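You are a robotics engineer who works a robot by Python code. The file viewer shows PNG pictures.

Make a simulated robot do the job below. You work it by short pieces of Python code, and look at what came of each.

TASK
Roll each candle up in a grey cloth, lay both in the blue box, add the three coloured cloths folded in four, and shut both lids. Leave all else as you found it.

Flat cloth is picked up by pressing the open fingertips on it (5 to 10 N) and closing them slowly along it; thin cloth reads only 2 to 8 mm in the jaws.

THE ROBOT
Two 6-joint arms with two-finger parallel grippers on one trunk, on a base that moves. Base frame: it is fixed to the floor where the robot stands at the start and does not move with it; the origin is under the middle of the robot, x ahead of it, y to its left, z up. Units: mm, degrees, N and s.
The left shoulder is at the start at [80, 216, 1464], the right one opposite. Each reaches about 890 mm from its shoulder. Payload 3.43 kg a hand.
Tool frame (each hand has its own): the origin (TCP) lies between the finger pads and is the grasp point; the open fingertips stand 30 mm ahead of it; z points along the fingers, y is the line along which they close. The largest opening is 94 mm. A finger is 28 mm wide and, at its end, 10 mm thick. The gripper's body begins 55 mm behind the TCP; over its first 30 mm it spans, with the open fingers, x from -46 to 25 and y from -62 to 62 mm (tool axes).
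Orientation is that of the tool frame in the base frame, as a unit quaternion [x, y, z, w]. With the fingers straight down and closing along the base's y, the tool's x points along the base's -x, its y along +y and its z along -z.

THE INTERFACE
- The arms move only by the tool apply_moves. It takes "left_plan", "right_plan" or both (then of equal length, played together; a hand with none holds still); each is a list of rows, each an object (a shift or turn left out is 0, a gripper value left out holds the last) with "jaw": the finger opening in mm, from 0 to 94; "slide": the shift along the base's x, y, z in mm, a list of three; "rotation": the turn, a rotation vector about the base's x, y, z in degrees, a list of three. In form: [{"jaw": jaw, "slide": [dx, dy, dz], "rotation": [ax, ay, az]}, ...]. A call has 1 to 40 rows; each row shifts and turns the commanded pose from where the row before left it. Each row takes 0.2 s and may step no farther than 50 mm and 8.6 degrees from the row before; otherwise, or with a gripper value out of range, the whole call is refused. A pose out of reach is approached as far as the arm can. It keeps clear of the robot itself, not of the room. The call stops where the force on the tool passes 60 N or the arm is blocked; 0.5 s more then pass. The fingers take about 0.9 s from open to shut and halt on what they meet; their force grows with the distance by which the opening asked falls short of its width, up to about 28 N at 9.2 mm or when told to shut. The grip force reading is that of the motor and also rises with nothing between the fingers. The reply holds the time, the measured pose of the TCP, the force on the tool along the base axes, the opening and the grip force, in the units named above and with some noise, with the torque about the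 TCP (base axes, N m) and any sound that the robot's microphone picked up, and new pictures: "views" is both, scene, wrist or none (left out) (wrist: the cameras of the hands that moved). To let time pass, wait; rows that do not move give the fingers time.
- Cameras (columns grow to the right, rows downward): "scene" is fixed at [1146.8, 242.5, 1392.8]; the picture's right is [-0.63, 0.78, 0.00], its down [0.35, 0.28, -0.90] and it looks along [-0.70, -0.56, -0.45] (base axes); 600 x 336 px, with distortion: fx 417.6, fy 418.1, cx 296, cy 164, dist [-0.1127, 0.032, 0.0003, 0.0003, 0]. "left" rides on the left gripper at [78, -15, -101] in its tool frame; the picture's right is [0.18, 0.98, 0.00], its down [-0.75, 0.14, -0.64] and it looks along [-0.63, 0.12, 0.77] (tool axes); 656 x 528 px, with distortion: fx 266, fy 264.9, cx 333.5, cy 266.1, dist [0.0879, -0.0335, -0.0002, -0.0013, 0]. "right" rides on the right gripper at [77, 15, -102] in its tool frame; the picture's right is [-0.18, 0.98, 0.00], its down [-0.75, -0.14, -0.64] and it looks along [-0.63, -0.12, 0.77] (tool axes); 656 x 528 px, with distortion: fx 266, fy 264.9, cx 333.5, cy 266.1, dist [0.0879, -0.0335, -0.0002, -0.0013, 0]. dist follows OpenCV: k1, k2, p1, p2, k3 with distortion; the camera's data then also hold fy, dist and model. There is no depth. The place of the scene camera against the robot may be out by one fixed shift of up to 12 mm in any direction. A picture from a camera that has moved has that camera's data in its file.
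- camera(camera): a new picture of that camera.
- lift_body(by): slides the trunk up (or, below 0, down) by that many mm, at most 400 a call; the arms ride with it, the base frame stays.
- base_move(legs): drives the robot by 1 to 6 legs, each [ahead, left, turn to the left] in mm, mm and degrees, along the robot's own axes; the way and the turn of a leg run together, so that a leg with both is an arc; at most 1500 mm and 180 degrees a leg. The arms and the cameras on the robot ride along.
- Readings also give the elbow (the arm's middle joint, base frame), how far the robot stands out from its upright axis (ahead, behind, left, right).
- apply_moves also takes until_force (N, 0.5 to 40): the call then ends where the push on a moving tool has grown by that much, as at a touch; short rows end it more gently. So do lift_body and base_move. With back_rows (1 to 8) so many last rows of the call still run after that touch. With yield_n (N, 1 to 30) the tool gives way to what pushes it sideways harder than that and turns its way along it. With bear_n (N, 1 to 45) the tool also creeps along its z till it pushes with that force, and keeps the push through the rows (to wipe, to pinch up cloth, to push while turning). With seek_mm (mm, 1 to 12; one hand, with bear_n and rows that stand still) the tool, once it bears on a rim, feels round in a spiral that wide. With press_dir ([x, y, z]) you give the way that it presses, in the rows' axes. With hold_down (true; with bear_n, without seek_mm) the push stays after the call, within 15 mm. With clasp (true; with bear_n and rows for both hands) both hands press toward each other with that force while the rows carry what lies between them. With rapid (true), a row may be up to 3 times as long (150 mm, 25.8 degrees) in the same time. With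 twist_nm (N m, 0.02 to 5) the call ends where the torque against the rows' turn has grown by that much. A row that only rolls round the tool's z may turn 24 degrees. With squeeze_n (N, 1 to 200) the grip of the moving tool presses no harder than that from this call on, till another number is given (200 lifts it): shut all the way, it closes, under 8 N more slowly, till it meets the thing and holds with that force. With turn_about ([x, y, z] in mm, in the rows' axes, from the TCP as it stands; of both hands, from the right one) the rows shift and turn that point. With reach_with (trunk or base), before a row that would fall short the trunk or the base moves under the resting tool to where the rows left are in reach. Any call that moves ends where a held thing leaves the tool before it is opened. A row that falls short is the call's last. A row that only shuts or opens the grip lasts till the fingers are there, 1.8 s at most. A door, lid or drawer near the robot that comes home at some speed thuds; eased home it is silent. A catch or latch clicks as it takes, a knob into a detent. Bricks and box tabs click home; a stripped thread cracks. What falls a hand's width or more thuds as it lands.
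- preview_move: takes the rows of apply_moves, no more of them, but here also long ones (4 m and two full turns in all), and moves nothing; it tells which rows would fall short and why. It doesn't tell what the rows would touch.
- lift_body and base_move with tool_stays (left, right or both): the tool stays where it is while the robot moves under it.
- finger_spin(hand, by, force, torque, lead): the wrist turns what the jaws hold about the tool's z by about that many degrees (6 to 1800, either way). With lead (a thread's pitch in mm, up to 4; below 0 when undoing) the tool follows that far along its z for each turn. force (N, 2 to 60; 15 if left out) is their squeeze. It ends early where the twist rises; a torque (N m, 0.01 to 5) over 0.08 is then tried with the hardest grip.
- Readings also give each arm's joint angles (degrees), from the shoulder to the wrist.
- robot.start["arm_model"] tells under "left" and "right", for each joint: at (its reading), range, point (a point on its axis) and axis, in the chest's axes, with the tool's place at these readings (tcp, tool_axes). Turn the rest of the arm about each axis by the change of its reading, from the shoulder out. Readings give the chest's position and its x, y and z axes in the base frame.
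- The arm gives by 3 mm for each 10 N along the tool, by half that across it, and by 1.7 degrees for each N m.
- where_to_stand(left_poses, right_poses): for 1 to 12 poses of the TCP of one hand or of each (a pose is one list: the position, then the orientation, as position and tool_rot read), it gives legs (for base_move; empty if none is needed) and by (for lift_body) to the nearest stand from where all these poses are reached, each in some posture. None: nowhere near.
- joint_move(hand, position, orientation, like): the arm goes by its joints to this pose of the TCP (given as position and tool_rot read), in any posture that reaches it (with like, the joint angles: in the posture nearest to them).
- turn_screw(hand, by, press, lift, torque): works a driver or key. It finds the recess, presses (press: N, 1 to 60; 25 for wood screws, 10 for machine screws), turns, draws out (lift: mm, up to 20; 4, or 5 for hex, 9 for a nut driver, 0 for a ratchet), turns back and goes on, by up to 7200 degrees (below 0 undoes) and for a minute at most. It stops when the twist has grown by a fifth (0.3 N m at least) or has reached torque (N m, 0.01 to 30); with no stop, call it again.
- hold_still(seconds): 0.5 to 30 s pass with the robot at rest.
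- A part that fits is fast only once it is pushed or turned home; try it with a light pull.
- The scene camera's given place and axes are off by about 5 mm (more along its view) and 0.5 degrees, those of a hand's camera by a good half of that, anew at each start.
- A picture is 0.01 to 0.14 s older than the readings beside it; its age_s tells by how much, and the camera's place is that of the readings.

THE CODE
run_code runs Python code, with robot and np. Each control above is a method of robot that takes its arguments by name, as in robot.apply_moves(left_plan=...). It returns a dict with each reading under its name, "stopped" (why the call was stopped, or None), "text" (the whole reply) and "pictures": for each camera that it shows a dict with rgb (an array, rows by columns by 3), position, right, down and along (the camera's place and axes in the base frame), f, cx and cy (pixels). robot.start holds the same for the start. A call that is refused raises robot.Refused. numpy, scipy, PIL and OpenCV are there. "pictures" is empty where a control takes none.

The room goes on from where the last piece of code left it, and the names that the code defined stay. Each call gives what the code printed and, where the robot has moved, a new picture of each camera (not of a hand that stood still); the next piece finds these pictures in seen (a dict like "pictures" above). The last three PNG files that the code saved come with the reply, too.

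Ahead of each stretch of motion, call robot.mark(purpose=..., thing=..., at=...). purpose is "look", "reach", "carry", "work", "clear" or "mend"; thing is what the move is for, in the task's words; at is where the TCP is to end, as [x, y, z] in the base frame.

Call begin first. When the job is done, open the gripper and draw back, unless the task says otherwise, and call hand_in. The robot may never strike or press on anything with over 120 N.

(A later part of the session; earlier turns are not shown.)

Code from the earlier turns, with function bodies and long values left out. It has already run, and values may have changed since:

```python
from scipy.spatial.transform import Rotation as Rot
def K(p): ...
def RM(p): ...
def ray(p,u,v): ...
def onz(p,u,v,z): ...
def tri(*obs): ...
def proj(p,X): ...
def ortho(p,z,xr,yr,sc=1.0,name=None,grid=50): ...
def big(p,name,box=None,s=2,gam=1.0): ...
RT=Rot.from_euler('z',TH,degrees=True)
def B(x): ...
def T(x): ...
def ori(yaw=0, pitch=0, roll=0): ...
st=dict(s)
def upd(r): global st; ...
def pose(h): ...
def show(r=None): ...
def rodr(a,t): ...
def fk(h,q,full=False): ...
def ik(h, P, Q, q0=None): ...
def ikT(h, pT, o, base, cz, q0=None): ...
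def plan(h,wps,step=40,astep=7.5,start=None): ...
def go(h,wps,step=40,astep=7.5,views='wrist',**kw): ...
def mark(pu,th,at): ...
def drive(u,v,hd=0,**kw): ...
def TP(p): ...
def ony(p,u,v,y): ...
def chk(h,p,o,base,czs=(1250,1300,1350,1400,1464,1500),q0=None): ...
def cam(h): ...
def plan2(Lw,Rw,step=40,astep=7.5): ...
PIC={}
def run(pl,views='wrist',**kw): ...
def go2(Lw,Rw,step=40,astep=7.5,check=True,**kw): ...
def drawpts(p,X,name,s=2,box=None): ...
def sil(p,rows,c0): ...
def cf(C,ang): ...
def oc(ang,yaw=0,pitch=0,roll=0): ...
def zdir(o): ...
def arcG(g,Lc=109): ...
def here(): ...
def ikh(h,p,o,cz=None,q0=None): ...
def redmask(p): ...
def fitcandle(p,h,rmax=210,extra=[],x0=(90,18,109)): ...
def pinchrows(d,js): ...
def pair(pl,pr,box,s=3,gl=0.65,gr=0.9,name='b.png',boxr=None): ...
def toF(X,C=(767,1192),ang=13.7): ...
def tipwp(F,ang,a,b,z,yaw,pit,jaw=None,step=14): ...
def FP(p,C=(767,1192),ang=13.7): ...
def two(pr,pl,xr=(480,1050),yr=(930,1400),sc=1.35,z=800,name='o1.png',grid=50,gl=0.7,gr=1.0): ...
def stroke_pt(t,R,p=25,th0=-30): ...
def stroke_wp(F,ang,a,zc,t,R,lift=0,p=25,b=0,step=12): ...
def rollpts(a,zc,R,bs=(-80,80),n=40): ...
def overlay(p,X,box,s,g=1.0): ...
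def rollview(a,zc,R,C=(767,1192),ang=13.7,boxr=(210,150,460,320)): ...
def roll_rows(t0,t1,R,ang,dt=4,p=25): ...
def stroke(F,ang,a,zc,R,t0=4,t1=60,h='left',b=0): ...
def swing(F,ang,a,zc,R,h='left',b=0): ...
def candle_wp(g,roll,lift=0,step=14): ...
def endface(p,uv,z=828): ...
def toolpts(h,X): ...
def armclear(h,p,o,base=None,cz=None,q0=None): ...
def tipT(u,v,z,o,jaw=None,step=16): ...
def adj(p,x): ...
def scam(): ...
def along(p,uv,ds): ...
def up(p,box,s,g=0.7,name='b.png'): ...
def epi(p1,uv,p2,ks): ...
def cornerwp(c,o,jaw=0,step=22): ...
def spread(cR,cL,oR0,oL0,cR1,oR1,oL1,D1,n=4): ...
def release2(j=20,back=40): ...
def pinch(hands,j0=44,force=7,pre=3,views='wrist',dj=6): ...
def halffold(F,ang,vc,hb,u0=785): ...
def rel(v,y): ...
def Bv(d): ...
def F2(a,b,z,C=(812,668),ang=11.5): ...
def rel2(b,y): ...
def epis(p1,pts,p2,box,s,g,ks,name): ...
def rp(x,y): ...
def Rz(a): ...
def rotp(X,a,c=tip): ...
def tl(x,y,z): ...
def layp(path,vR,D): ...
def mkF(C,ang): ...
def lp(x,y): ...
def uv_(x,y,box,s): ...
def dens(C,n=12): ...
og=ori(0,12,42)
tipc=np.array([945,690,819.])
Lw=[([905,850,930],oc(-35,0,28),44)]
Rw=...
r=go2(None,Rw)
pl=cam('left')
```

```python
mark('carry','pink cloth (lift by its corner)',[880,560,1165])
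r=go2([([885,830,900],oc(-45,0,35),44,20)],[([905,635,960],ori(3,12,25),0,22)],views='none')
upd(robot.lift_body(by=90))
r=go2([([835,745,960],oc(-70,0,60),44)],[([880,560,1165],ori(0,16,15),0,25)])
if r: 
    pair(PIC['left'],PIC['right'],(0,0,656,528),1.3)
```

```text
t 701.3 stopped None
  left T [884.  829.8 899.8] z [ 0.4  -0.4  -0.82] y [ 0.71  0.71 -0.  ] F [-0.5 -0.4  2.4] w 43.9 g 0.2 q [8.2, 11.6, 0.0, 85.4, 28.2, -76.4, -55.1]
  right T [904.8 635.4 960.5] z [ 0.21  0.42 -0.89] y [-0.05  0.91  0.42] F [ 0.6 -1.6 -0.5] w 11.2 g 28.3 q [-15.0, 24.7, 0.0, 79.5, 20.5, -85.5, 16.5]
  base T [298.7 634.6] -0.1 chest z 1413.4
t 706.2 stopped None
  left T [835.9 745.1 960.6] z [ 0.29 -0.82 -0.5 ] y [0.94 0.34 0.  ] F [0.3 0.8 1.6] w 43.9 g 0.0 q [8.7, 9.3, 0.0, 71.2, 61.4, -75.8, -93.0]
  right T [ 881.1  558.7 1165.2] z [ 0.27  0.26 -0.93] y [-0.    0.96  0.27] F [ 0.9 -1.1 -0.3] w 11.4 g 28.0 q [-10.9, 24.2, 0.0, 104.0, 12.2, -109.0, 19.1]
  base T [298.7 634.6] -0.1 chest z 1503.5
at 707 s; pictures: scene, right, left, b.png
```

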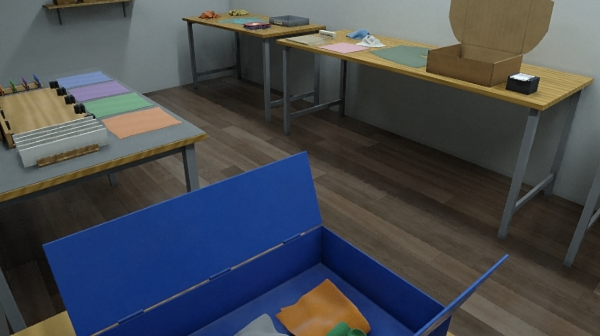

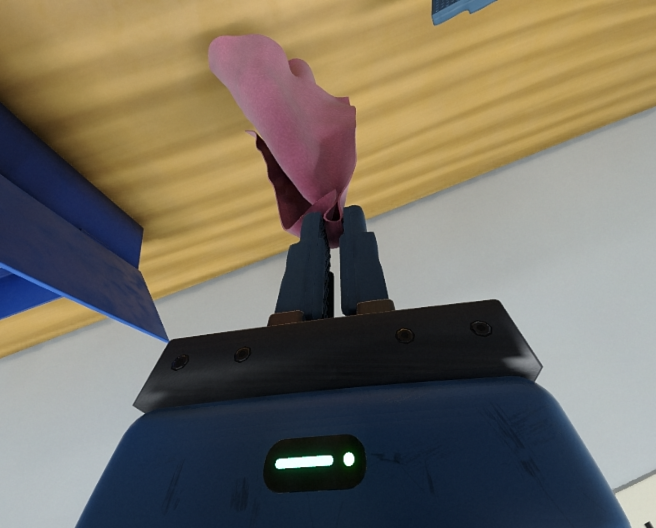

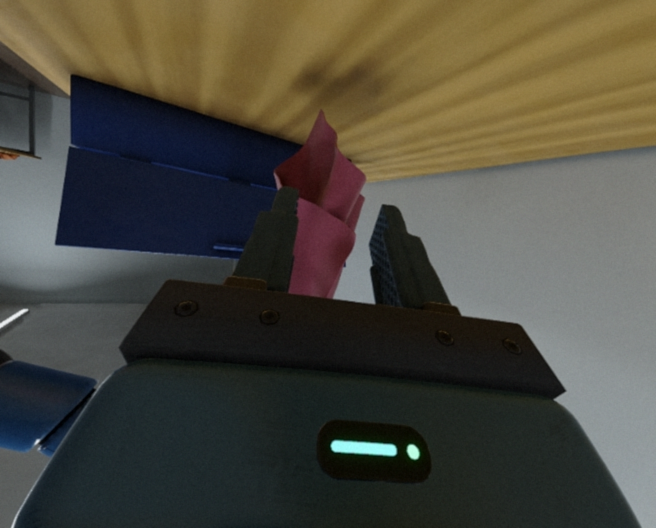

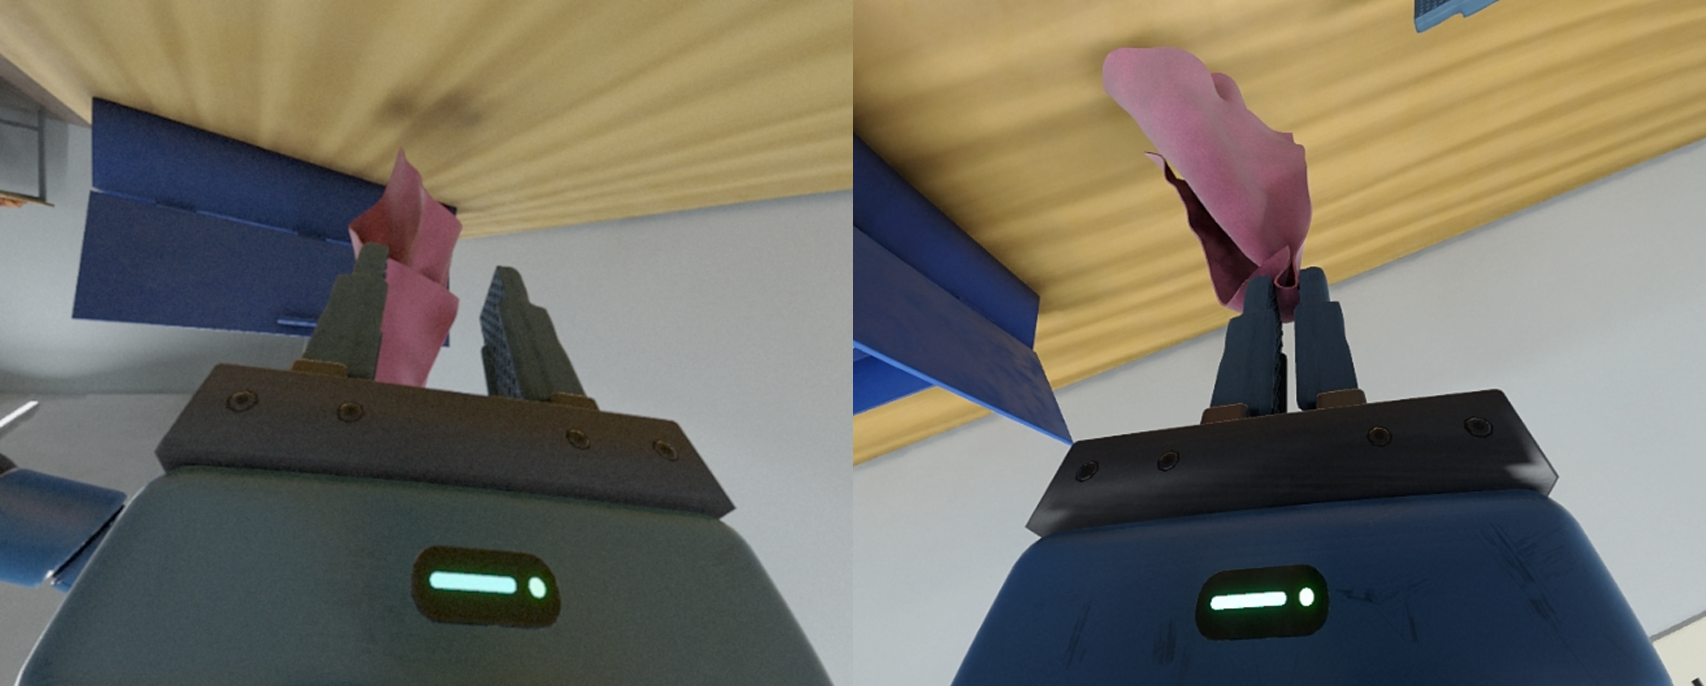

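```python
pl=cam('left');pr=cam('right')
bl=(250,95,400,310);br=(195,20,385,260)
up(pl,bl,5,0.55,'l.png')
up(pr,br,5,0.75,'r.png')
P,Q=pose('right');tip=T(P)+30*zdir(Q);print(tip)
print(tri((pl,322,109),(pr,300,60)))
```

```text
[ 889.27460582  566.34478607 1137.36604009]
(array([886.4, 610.4, 854.4]), [17.6, 17.6])
at 710 s; pictures: l.png, r.png
```

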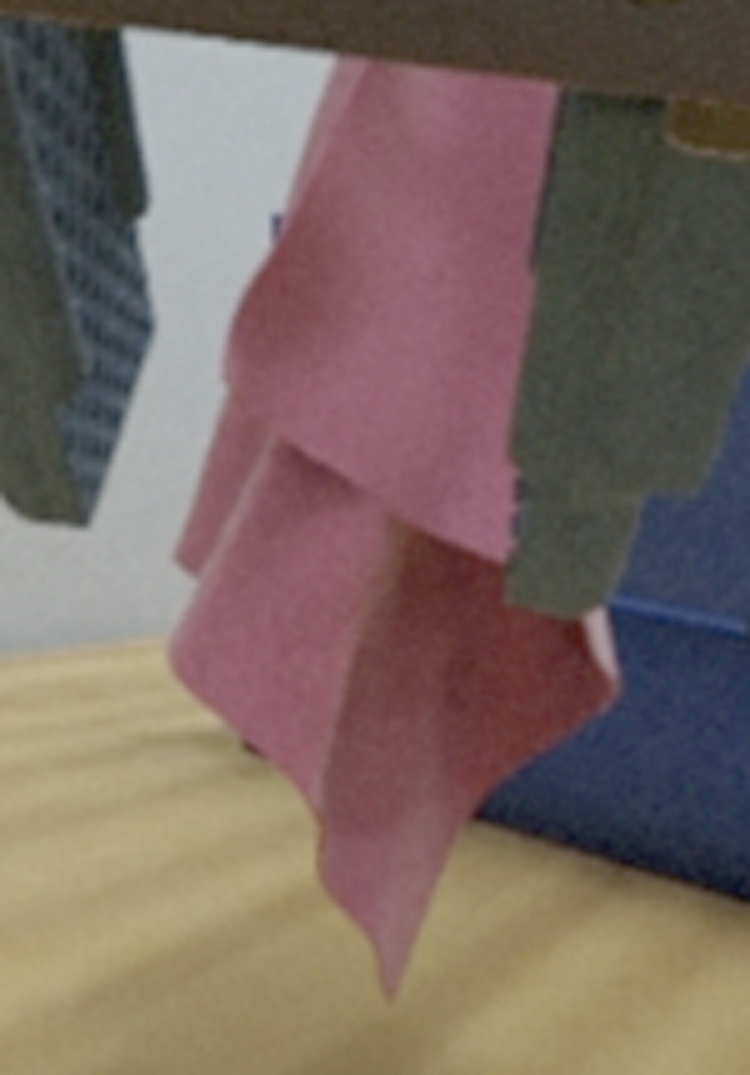

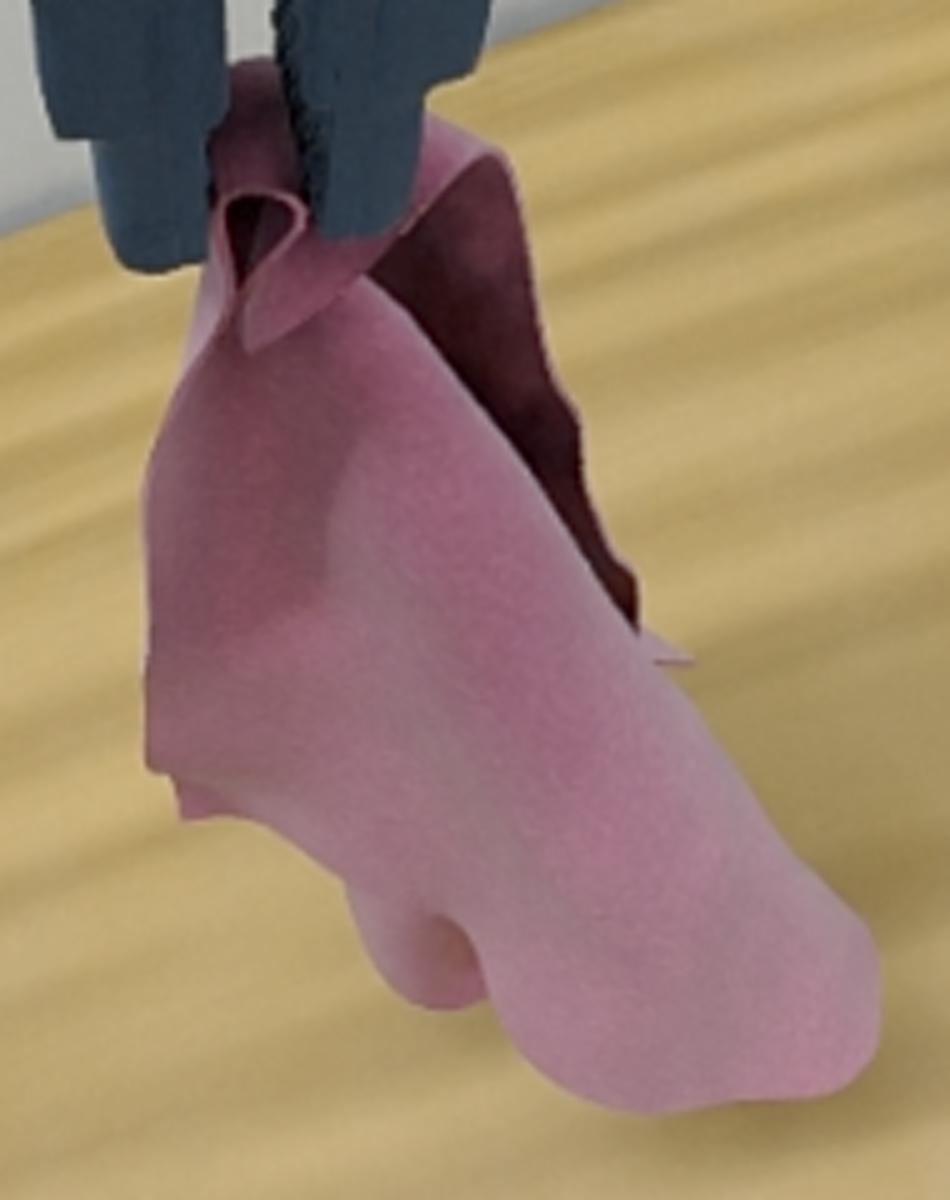

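```python
cl={'B?':(229,385),'B2':(226,355),'back':(176,562),'mid':(172,662),'tip':(390,1000),'r':(620,690)}
cr={'a':(148,768),'b':(180,820),'c':(690,662),'d':(145,490),'e':(440,1010),'f':(640,1112),'g':(878,1000)}
for a,pa in cl.items():
    for b,pb in cr.items():
        X,e=tri((pl,*uv_(*pa,bl,5)),(pr,*uv_(*pb,br,5)))
        if e[0]<7: print(a,b,X.round(),e,round(np.linalg.norm(X-tip)))
epis(pl,[uv_(*cl[k],bl,5) for k in ('B?','back','mid','tip')],pr,br,5,0.75,np.arange(200,420,15),'r.png')
epis(pr,[uv_(*cr[k],br,5) for k in ('a','b','c','d')],pl,(230,95,420,320),5,0.55,np.arange(240,460,15),'l.png')
```

```text
B? b [910. 637. 954.] [3.1, 3.1] 198
B2 a [915. 638. 961.] [6.5, 6.5] 192
B2 b [910. 637. 958.] [1.1, 1.1] 194
tip f [879. 576. 837.] [1.7, 1.7] 301
tip g [895. 515. 813.] [6.7, 6.7] 328
r g [860. 520. 900.] [6.5, 6.5] 244
at 710 s; pictures: r.png, l.png
```

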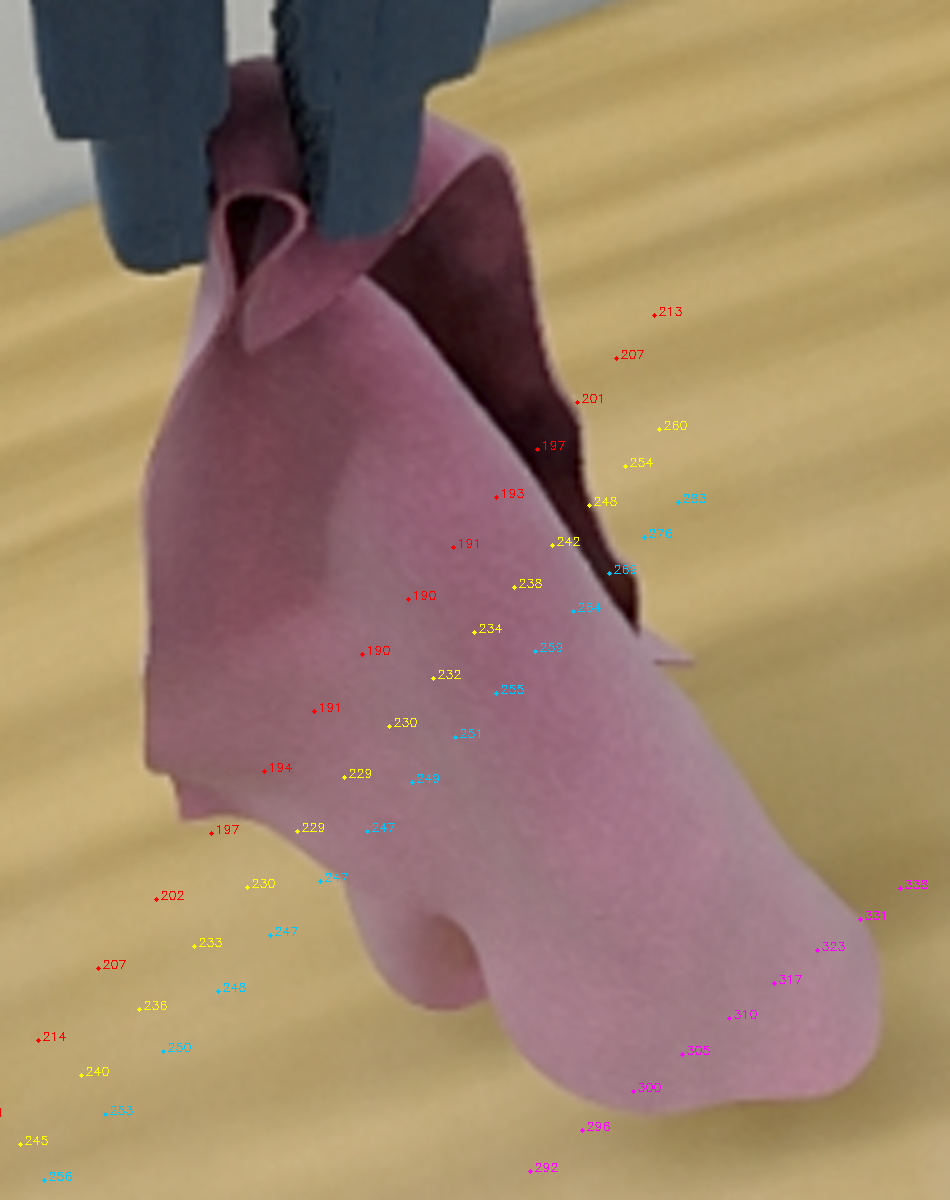

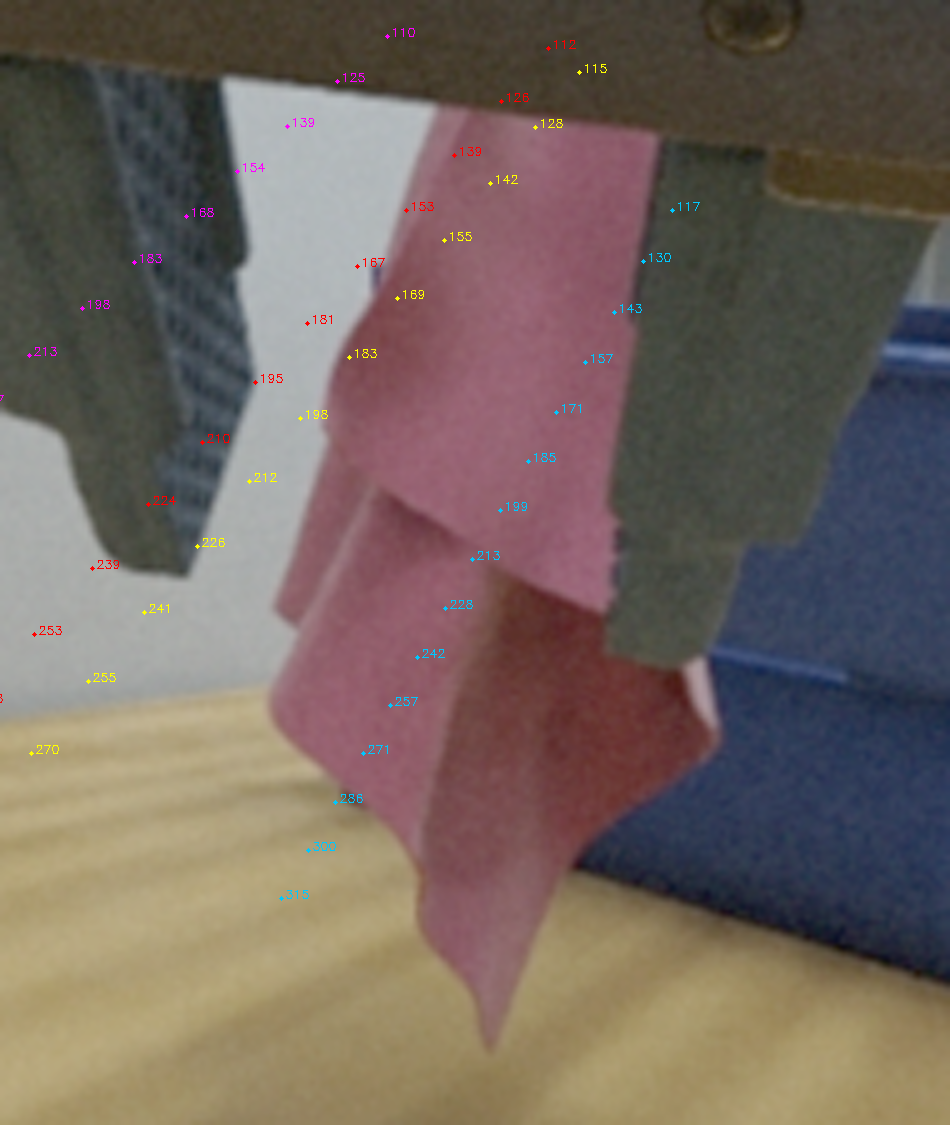

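```python
show()
pl=cam('left');pr=cam('right')
up(pl,bl,5,0.55,'l.png')
up(pr,br,5,0.75,'r.png')
def match(Lpts,Rpts,thr=3):
    Ld=dens(np.array([uv_(x,y,bl,5) for x,y in Lpts]),10)
    for q in Rpts:
        q_=uv_(*q,br,5)
        res=[tri((pl,*a),(pr,*q_)) for a in Ld]
        e=np.array([x[1][0] for x in res]); i=int(np.argmin(e))
        print(q,i/10,res[i][0].round(),e[i],round(np.linalg.norm(res[i][0]-tip)))
print('E3');match([(229,385),(280,437),(390,510),(505,562),(590,620)],[(180,820),(215,815),(250,825),(300,855),(345,885),(440,915)])
print('E1');match([(226,355),(245,295),(280,240),(320,160),(370,60)],[(180,820),(172,780),(148,768),(150,650),(145,490)])
```

```text
t 706.2 stopped None
  left T [835.9 745.1 960.6] z [ 0.29 -0.82 -0.5 ] y [0.94 0.34 0.  ] F [0.3 0.8 1.6] w 43.9 g 0.0 q [8.7, 9.3, 0.0, 71.2, 61.4, -75.8, -93.0]
  right T [ 881.1  558.7 1165.2] z [ 0.27  0.26 -0.93] y [-0.    0.96  0.27] F [ 0.9 -1.1 -0.3] w 11.4 g 28.0 q [-10.9, 24.2, 0.0, 104.0, 12.2, -109.0, 19.1]
  base T [298.7 634.6] -0.1 chest z 1503.5
E3
(180, 820) 0.0 [910. 637. 954.] 3.1 198
(215, 815) 0.0 [911. 632. 953.] 0.9 197
(250, 825) 0.3 [910. 626. 950.] 0.1 198
(300, 855) 1.0 [904. 618. 944.] 0.3 201
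(345, 885) 1.4 [898. 611. 940.] 0.3 203
(440, 915) 1.9 [890. 595. 934.] 0.4 205
E1
(180, 820) 0.5 [909. 636. 964.] 0.0 188
(172, 780) 2.4 [904. 629. 989.] 0.0 162
(148, 768) 3.3 [ 899.  628. 1006.] 0.1 146
(150, 650) 4.0 [ 902.  616. 1027.] 3.7 122
(145, 490) 4.0 [ 915.  605. 1038.] 12.2 110
at 710 s; pictures: l.png, r.png
```

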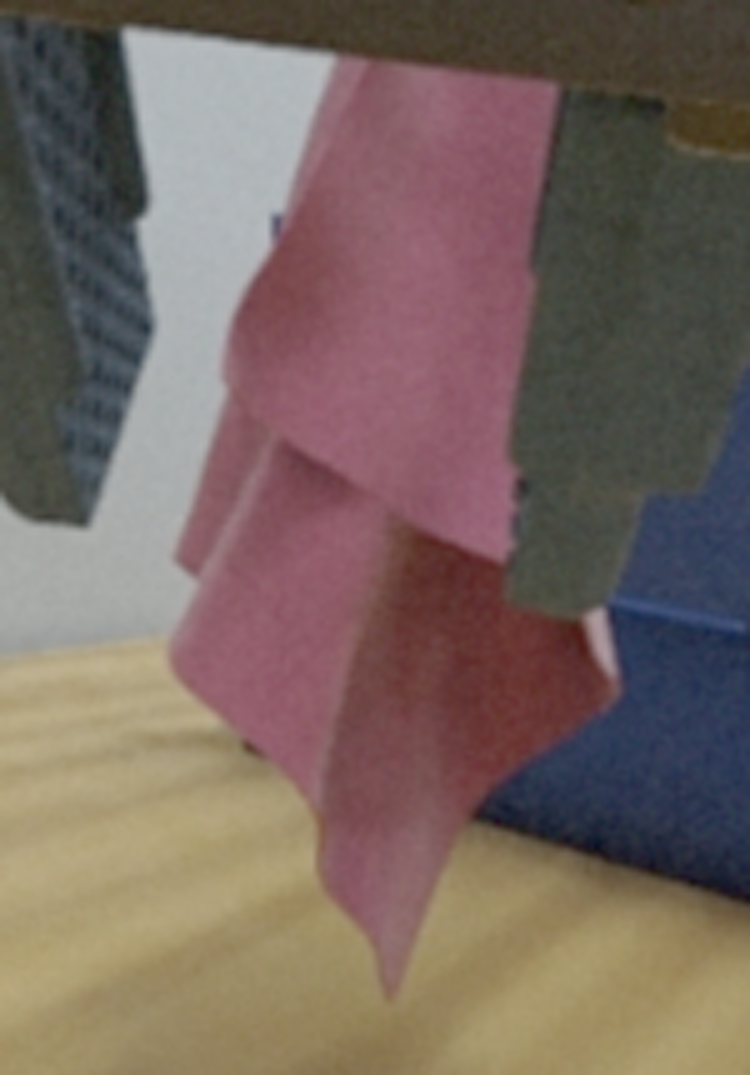

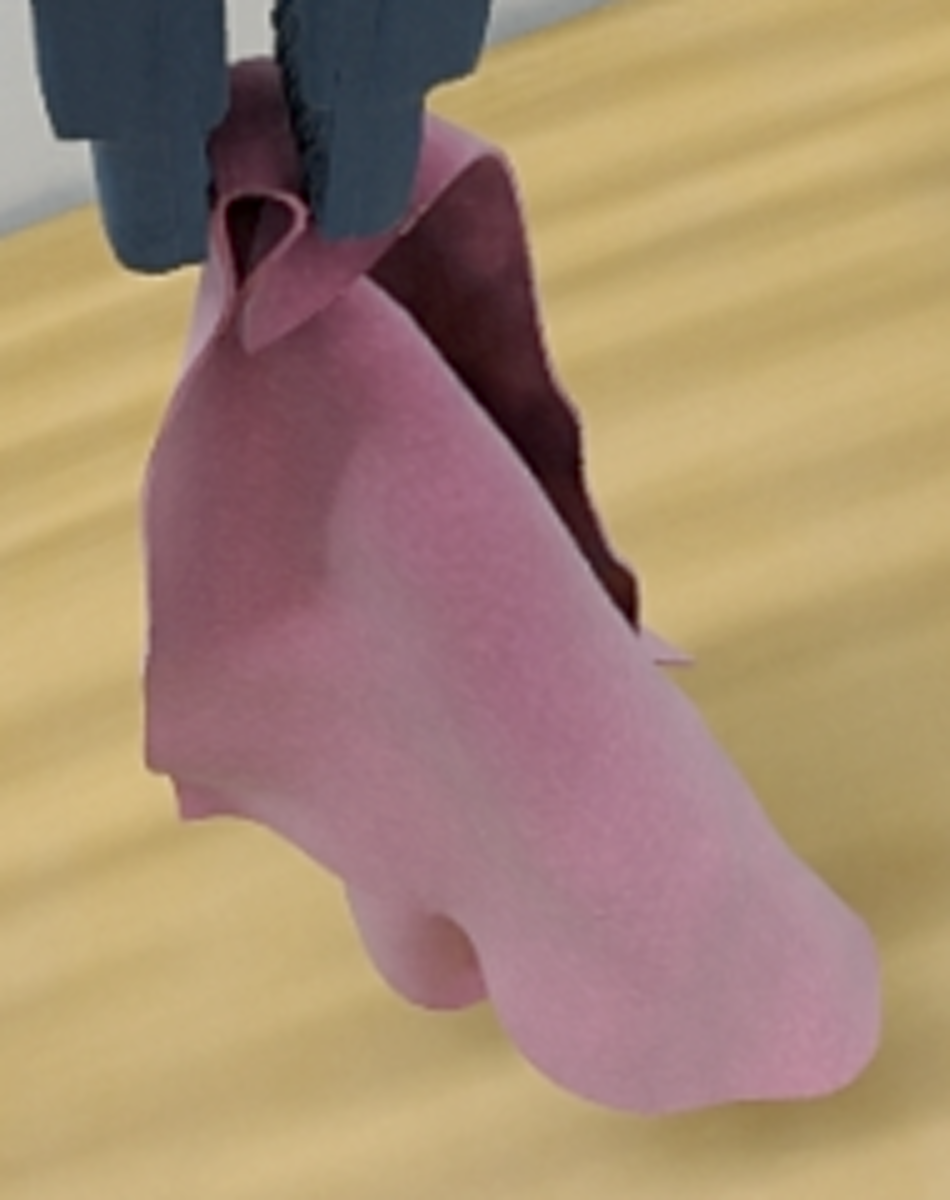

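```python
oL=oc(-90,0,64)
print(zdir(oL))
tL=np.array([905,613,964.])
mark('reach','pink cloth second corner',tL-30*zdir(oL))
r=go2([(tL-(30+45)*zdir(oL),oL,40,25)],None)
pl=PIC['left'];pr=cam('right')
pair(pl,pr,(160,20,500,320),2.5)
```

```text
[ 5.55111512e-17 -8.98794046e-01 -4.38371147e-01]
t 711.3 stopped None
  left T [904.1 679.6 997.3] z [ 0.   -0.9  -0.43] y [1. 0. 0.] F [-0.5 -0.4  2.6] w 40.0 g 0.1 q [1.4, 35.8, 0.0, 33.9, 65.5, -82.7, -109.2]
  right T [ 880.4  559.  1165.2] z [ 0.27  0.26 -0.93] y [-0.    0.96  0.27] F [ 1.2 -0.6  1.2] w 11.4 g 28.1 q [-10.9, 24.2, 0.0, 104.0, 12.2, -109.0, 19.1]
  base T [298.8 634.6] -0.1 chest z 1503.5
at 713 s; pictures: scene, left, b.png
```

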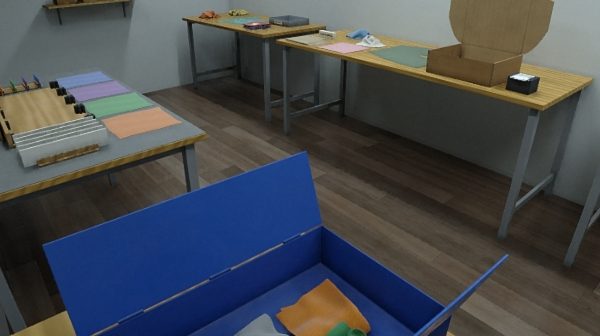

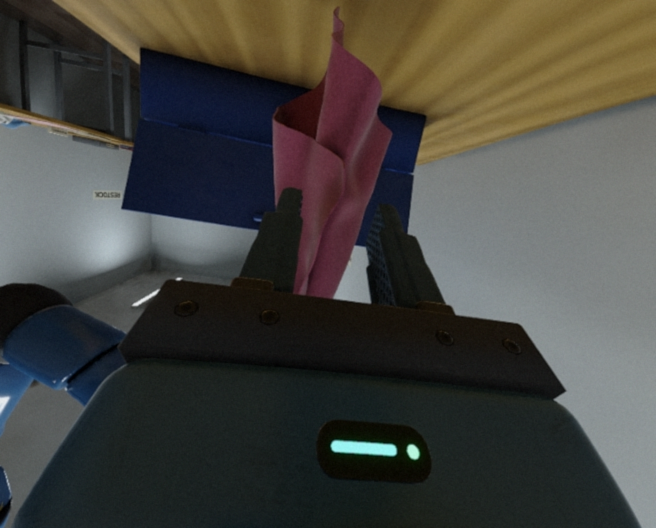

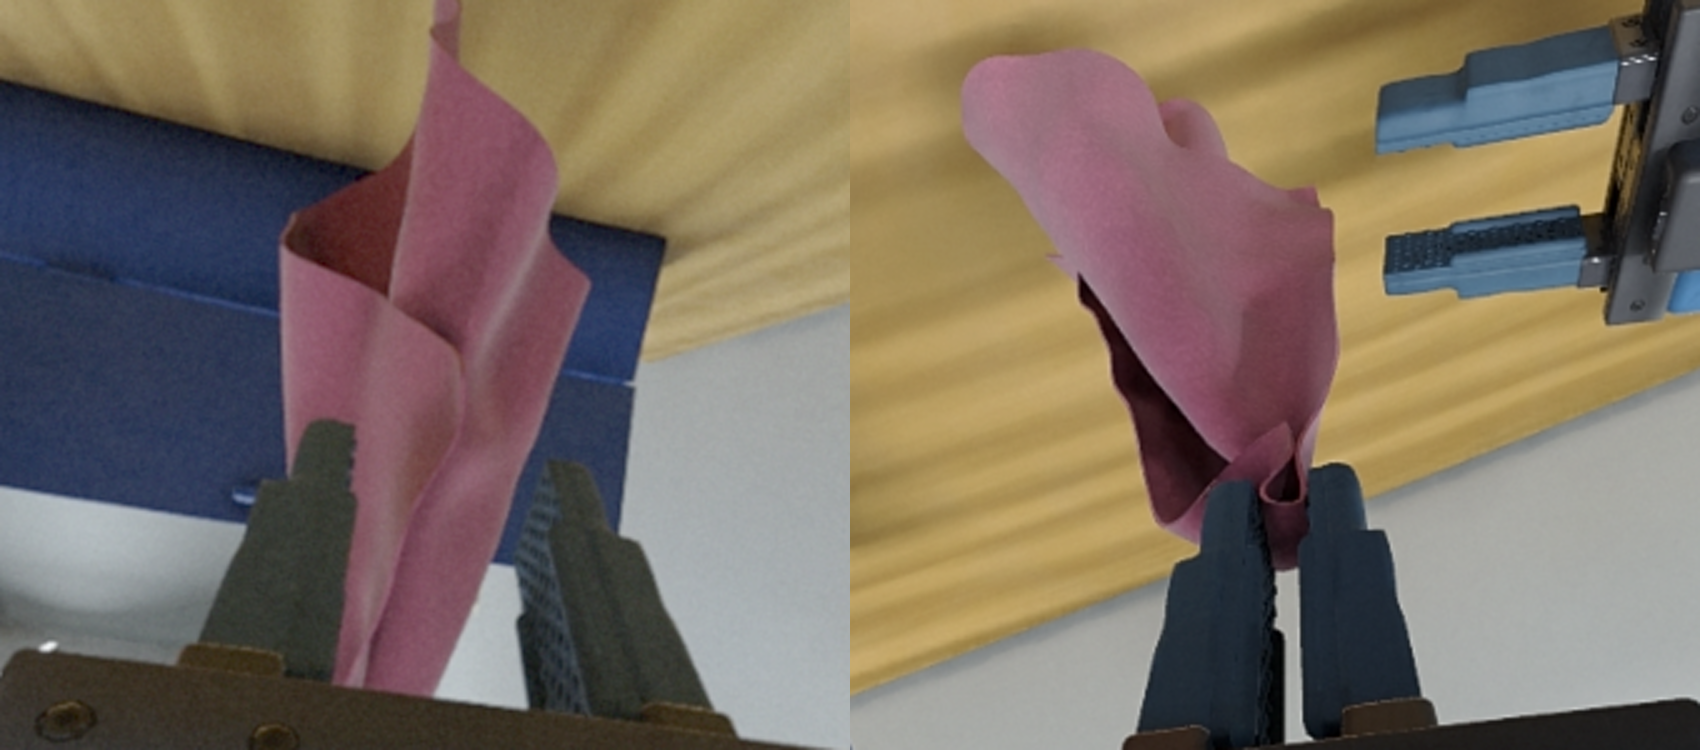

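```python
tL=np.array([905,614,963.])
r=go2([(tL-30*zdir(oL),oL,34,15),(None,None,0),(None,None,0),(None,None,0),(None,None,0)],None)
pl=PIC['left'];pr=cam('right')
pair(pl,pr,(160,20,500,320),2.5)
```

```text
t 716.9 stopped None
  left T [904.1 641.8 976.7] z [ 0.   -0.9  -0.44] y [ 1.  0. -0.] F [-0.2  0.6  2.3] w 1.9 g 28.0 q [-2.8, 46.0, 0.0, 9.3, 69.4, -73.3, -120.9]
  right T [ 880.5  559.  1165.1] z [ 0.27  0.26 -0.93] y [-0.    0.96  0.27] F [0.9 0.4 1. ] w 11.4 g 28.0 q [-10.9, 24.2, 0.0, 104.0, 12.2, -108.9, 19.1]
  base T [298.7 634.6] -0.1 chest z 1503.6
at 718 s; pictures: scene, left, b.png
```

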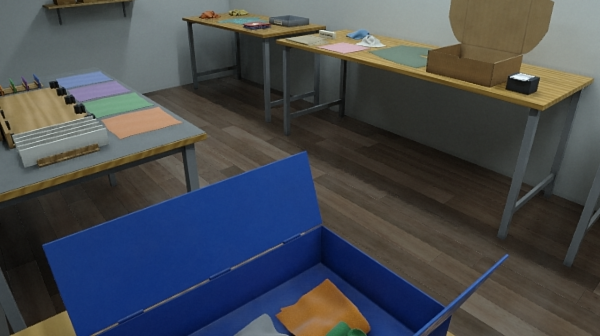

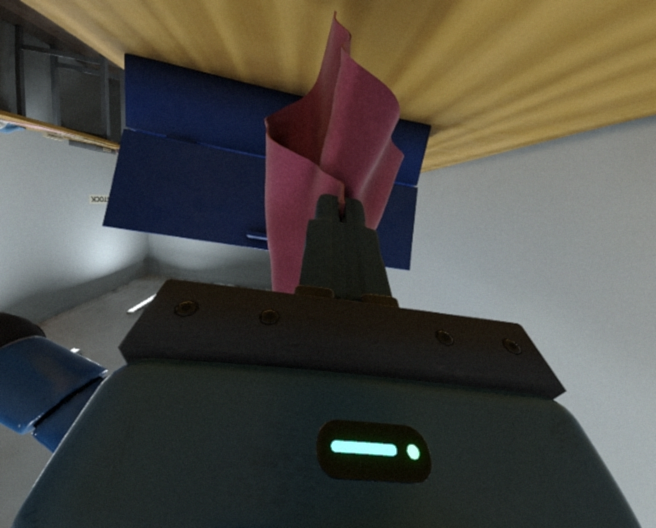

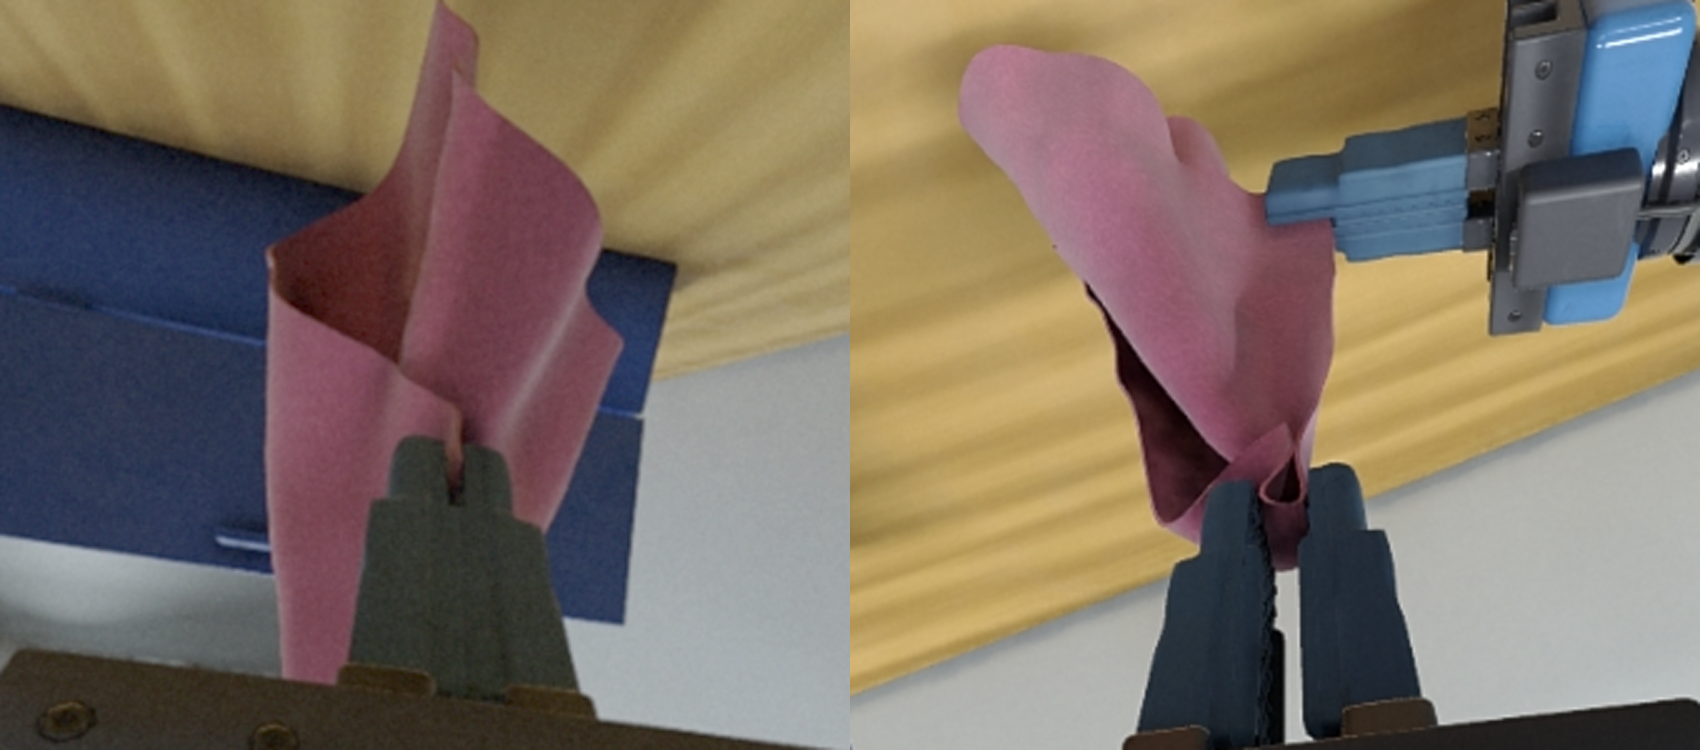

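```python
def spread2(cR,cL,oR0,oL0,cR1,oR1,oL1,D1,n=4):
    Lw,Rw=spread(cR,cL,oR0,oL0,cR1,oR1,oL1,D1,n)
    Rw=[(w[0]+(RT.inv()*w[1]).apply([-14,0,0]),w[1],w[2],w[3]) for w in Rw]
    return Lw,Rw
PR,QR=pose('right');PL,QL=pose('left')
cR=T(PR)+30*zdir(QR);cL=T(PL)+(RT.inv()*QL).apply([-14,0,30]);print(cR,cL,np.linalg.norm(cR-cL))
Lw,Rw=spread2(cR,cL,QR,QL,[865,560,1075],ori(0,8,12),ori(-90,8,-12),168)
print(Rw[-1][0],Lw[-1][0])
mark('work','pink cloth (spread)',Lw[-1][0])
r=go2(Lw,Rw)
if r: pair(PIC['left'],PIC['right'],(0,0,656,400),1.4)
```

```text
[ 888.70387949  566.63508154 1137.26604009] [904.2020208  608.68359575 976.02622037] 167.35157422326859
[ 860.82480697  553.82335074 1104.05885007] [ 860.82480697  747.87071567 1101.14808639]
PREVIEW: left hand would fall short: row 1, 2, 3, 4, 5, 6, 7, 8, 9, 10, 11 (row 1: joint 3 at its end (1 is at the shoulder); short by 11.0 mm and 3.0 degrees; another posture of the arm reaches the last pose; with reach_with the robot looks for a place from which the rows are in reach)
at 718 s; pictures: scene
```

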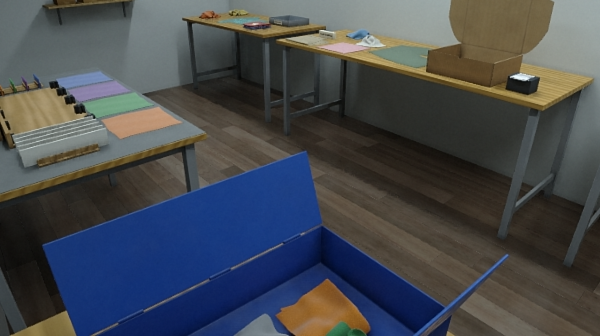

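```python
for sh in ([-35,5,8],[-50,10,15],[-30,20,25]):
    sh=np.array(sh,float)
    Lw,Rw=spread2(cR+sh,cL+sh,QR,QL,[850,560,1075],ori(0,8,12),ori(-90,8,-12),168)
    Lw=[(T(PL)+sh,QL,0,20)]+Lw;Rw=[(T(PR)+sh,QR,0,20)]+Rw
    print(sh,robot.preview_move(**plan2(Lw,Rw))['text'])
```

```text
[-35.   5.   8.] left hand would fall short: row 1, 2, 3, 4, 5, 6, 7, 8, 9, 10, 11, 12 (row 1: joint 3 at its end (1 is at the shoulder); short by 13.0 mm and 0.0 degrees; another posture of the arm reaches the last pose; with reach_with the robot looks for a place from which the rows are in reach)
[-50.  10.  15.] left hand would fall short: row 1, 2, 3, 4, 5, 6, 7, 8, 9, 10, 11, 12 (row 1: joint 3 at its end (1 is at the shoulder); short by 13.0 mm and 0.0 degrees; another posture of the arm reaches the last pose; with reach_with the robot looks for a place from which the rows are in reach)
[-30.  20.  25.] left hand would fall short: row 1, 2, 3, 4, 5, 6, 7, 8, 9, 10, 11 (row 1: joint 3 at its end (1 is at the shoulder); short by 9.0 mm and 0.0 degrees; another posture of the arm reaches the last pose; with reach_with the robot looks for a place from which the rows are in reach)
at 718 s; pictures: scene
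```

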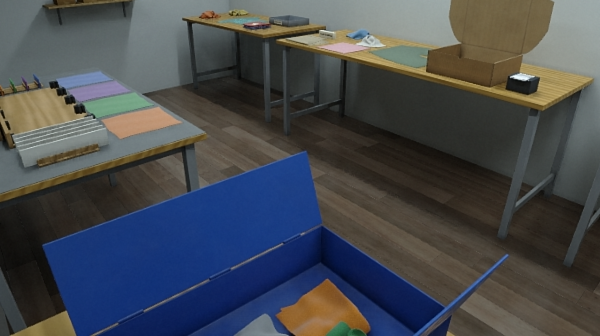

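```python
q0=np.array(st['left_joint angles'],float);print(q0)
for e in (2,5,9.3,12,14,16,20,25,30,40):
    q=q0.copy();q[3]=e
    _,_,pts=fk('left',q,True);print(e,round(float(np.linalg.norm(np.array(pts[5])-np.array(pts[1]))),1))
```

```text
[  -2.8   46.     0.     9.3   69.4  -73.3 -120.9]
2 681.2
5 682.6
9.3 683.8
12 684.0
14 684.0
16 683.7
20 682.6
25 680.0
30 676.1
40 664.5
at 718 s; pictures: none, as the robot has not moved
```

```python
o1=oc(-90,0,54)
c1=np.array([880,640,1000.]);print(np.linalg.norm(c1-cR))
p1=cornerwp(c1,o1)[0]
qs=q0.copy();qs[3]=40;qs[1]=30
q1,e=ikT('left',p1,o1,here(),st['chest position'][2],qs);print(q1.round(1),e)
bu,bv,bh=here();Rb=Rot.from_euler('z',bh,degrees=True)
for s in np.linspace(0,1,6):
    P,Q=fk('left',q0+(q1-q0)*s);c=Rb.apply(P+Q@np.array([-14,0,30]))+[bu,bv,st['chest position'][2]]
    print(c.round(),round(np.linalg.norm(c-cR)))
```

```text
155.88500421886633
[ -1.3  25.3   0.   59.6  54.2 -85.9 -93.4] 0.0
[904. 606. 977.] 166
[905. 611. 978.] 166
[903. 617. 981.] 165
[898. 623. 986.] 162
[890. 631. 992.] 159
[ 880.  640. 1000.] 156
at 718 s; pictures: none, as the robot has not moved
```

```python
mark('work','pink cloth (spread)',[846,748,1101])
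r=upd(robot.joint_move(hand='left',position=B(p1).tolist(),orientation=o1.as_quat().tolist(),like=q1.tolist()));show(r)
PR,QR=pose('right');PL,QL=pose('left')
cR=T(PR)+30*zdir(QR);cL=T(PL)+(RT.inv()*QL).apply([-14,0,30]);print(cR,cL,np.linalg.norm(cR-cL))
Lw,Rw=spread2(cR,cL,QR,QL,[850,560,1075],ori(0,8,12),ori(-90,8,-12),168)
r=go2(Lw,Rw)
if r: pair(PIC['left'],PIC['right'],(0,0,656,400),1.4)
```

```text
t 719.7 stopped None
  left T [ 879.9  672.8 1005.9] z [ 0.   -0.81 -0.59] y [ 1.  0. -0.] F [ 0.2 -0.4  1.1] w 1.9 g 28.5 q [-1.4, 25.5, 0.0, 59.1, 54.3, -85.7, -93.4]
  right T [ 880.3  559.  1165.3] z [ 0.27  0.26 -0.93] y [-0.    0.96  0.27] F [ 1.  -0.4  1. ] w 11.4 g 28.0 q [-10.9, 24.2, 0.0, 104.0, 12.2, -108.9, 19.1]
  base T [298.7 634.6] -0.1 chest z 1503.8
[ 888.4877562   566.69244636 1137.46604009] [880.08680784 640.30032177 999.70254506] 156.42082923415666
t 722.6 stopped None
  left T [ 845.  746. 1102.] z [ 0.14 -0.2  -0.97] y [0.99 0.03 0.13] F [ 0.3 -6.1 -0.3] w 1.9 g 28.0 q [-8.3, 18.7, 0.0, 101.6, 11.0, -110.4, -76.3]
  right T [ 845.9  555.5 1104.9] z [ 0.15  0.21 -0.97] y [0.   0.98 0.21] F [1.3 2.7 0.8] w 11.7 g 27.9 q [-11.9, 19.4, 0.0, 101.0, 10.7, -109.2, 17.4]
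  base T [298.7 634.6] -0.1 chest z 1503.8
at 724 s; pictures: scene, right, left, b.png
```

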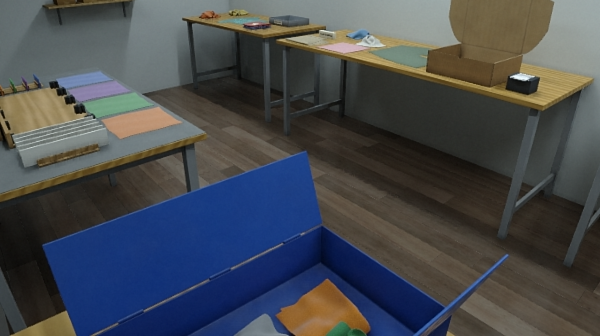

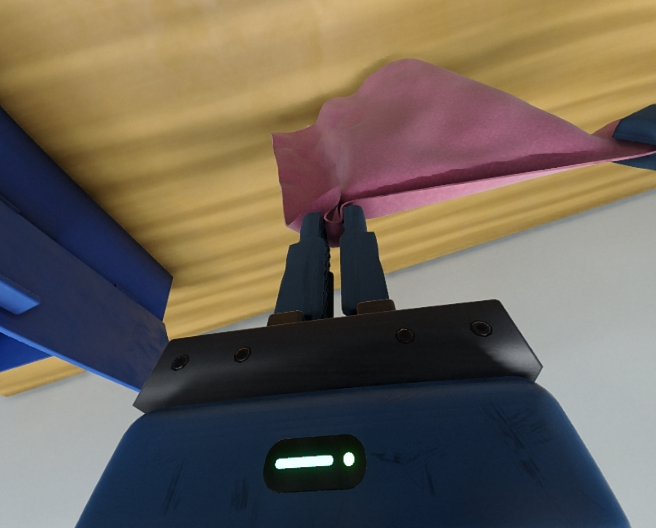

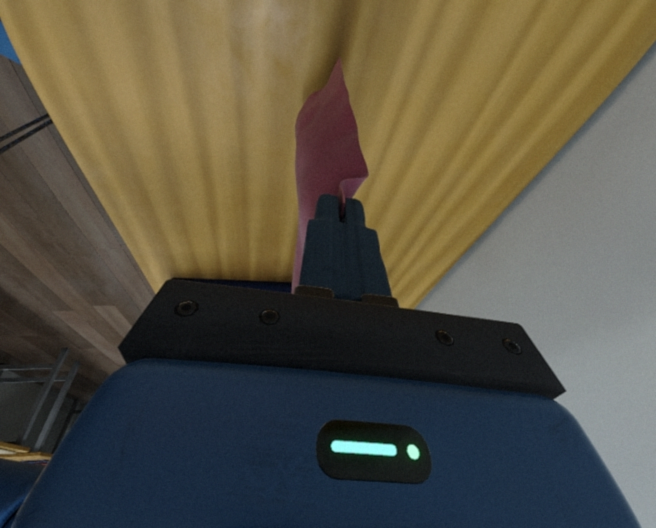

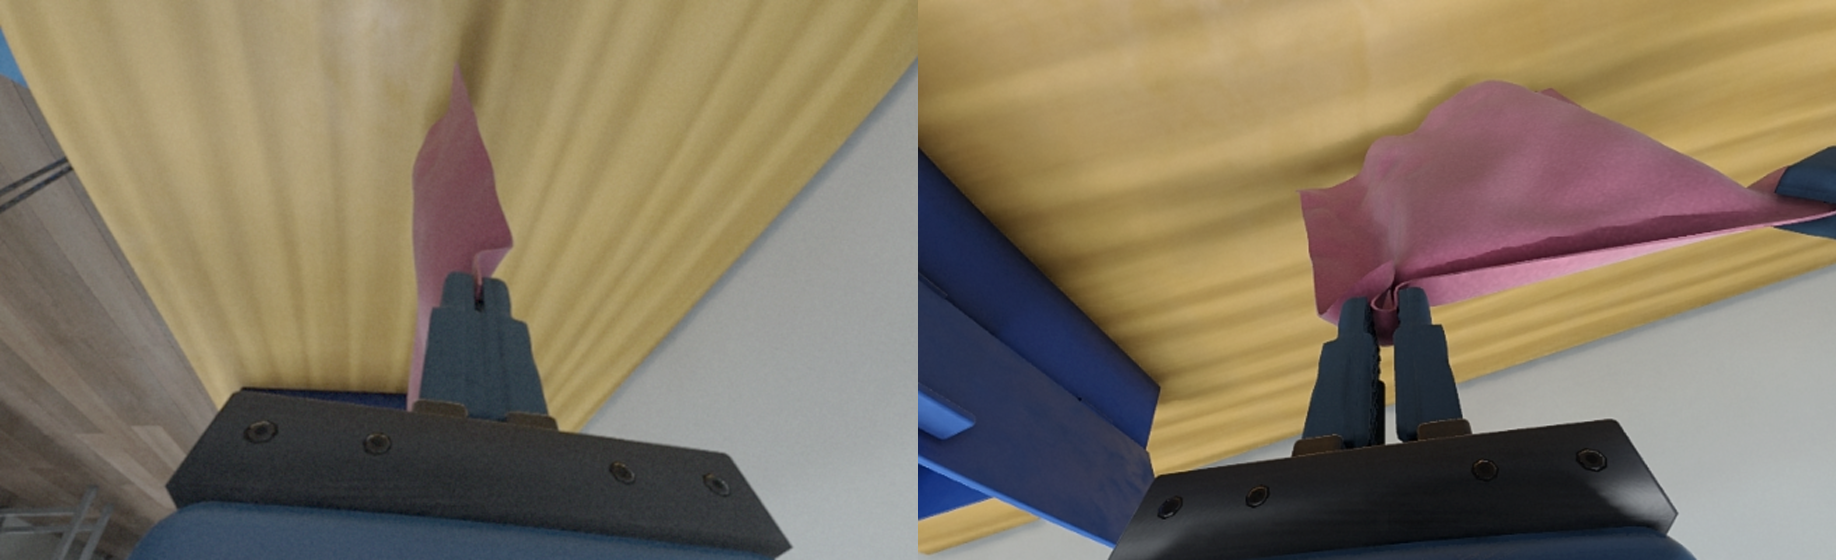

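```python
path=[(850,0,1035,8,8,12),(822,0,985,10,6,10),(775,0,930,16,4,6),(720,0,880,24,2,0),(668,0,842,32,0,-6),(636,2,822,38,0,-10),(622,14,810,40,0,-12)]
D=162;vR=552
Lw=[cornerwp([u,vR+dv+D,z+(2 if z<815 else 0)],ori(-90,p,-8)) for u,dv,z,p,pR,rR in path]
Rw=[tipT(u+2,vR+dv,z,ori(0,pR,rR),0,22) for u,dv,z,p,pR,rR in path]
mark('carry','pink cloth (lay flat)',Rw[-1][0])
r=go2(Lw,Rw,astep=6)
if r: pair(PIC['left'],PIC['right'],(0,0,656,400),1.4)
```

```text
t 729.3 stopped None
  left T [605.3 745.  834.2] z [ 0.65 -0.11 -0.76] y [0.76 0.09 0.64] F [-1.3 -2.   1.9] w 1.9 g 28.1 q [-41.0, -28.3, 0.0, 91.1, -38.9, -32.5, -18.8]
  right T [624.8 571.7 839.5] z [ 0.   -0.21 -0.98] y [-0.    0.98 -0.21] F [2.4 1.7 1.5] w 11.7 g 27.2 q [-38.4, -4.0, 0.0, 82.5, -9.7, -86.2, 39.7]
  base T [298.7 634.6] -0.1 chest z 1503.8
at 729 s; pictures: scene, right, left, b.png
```

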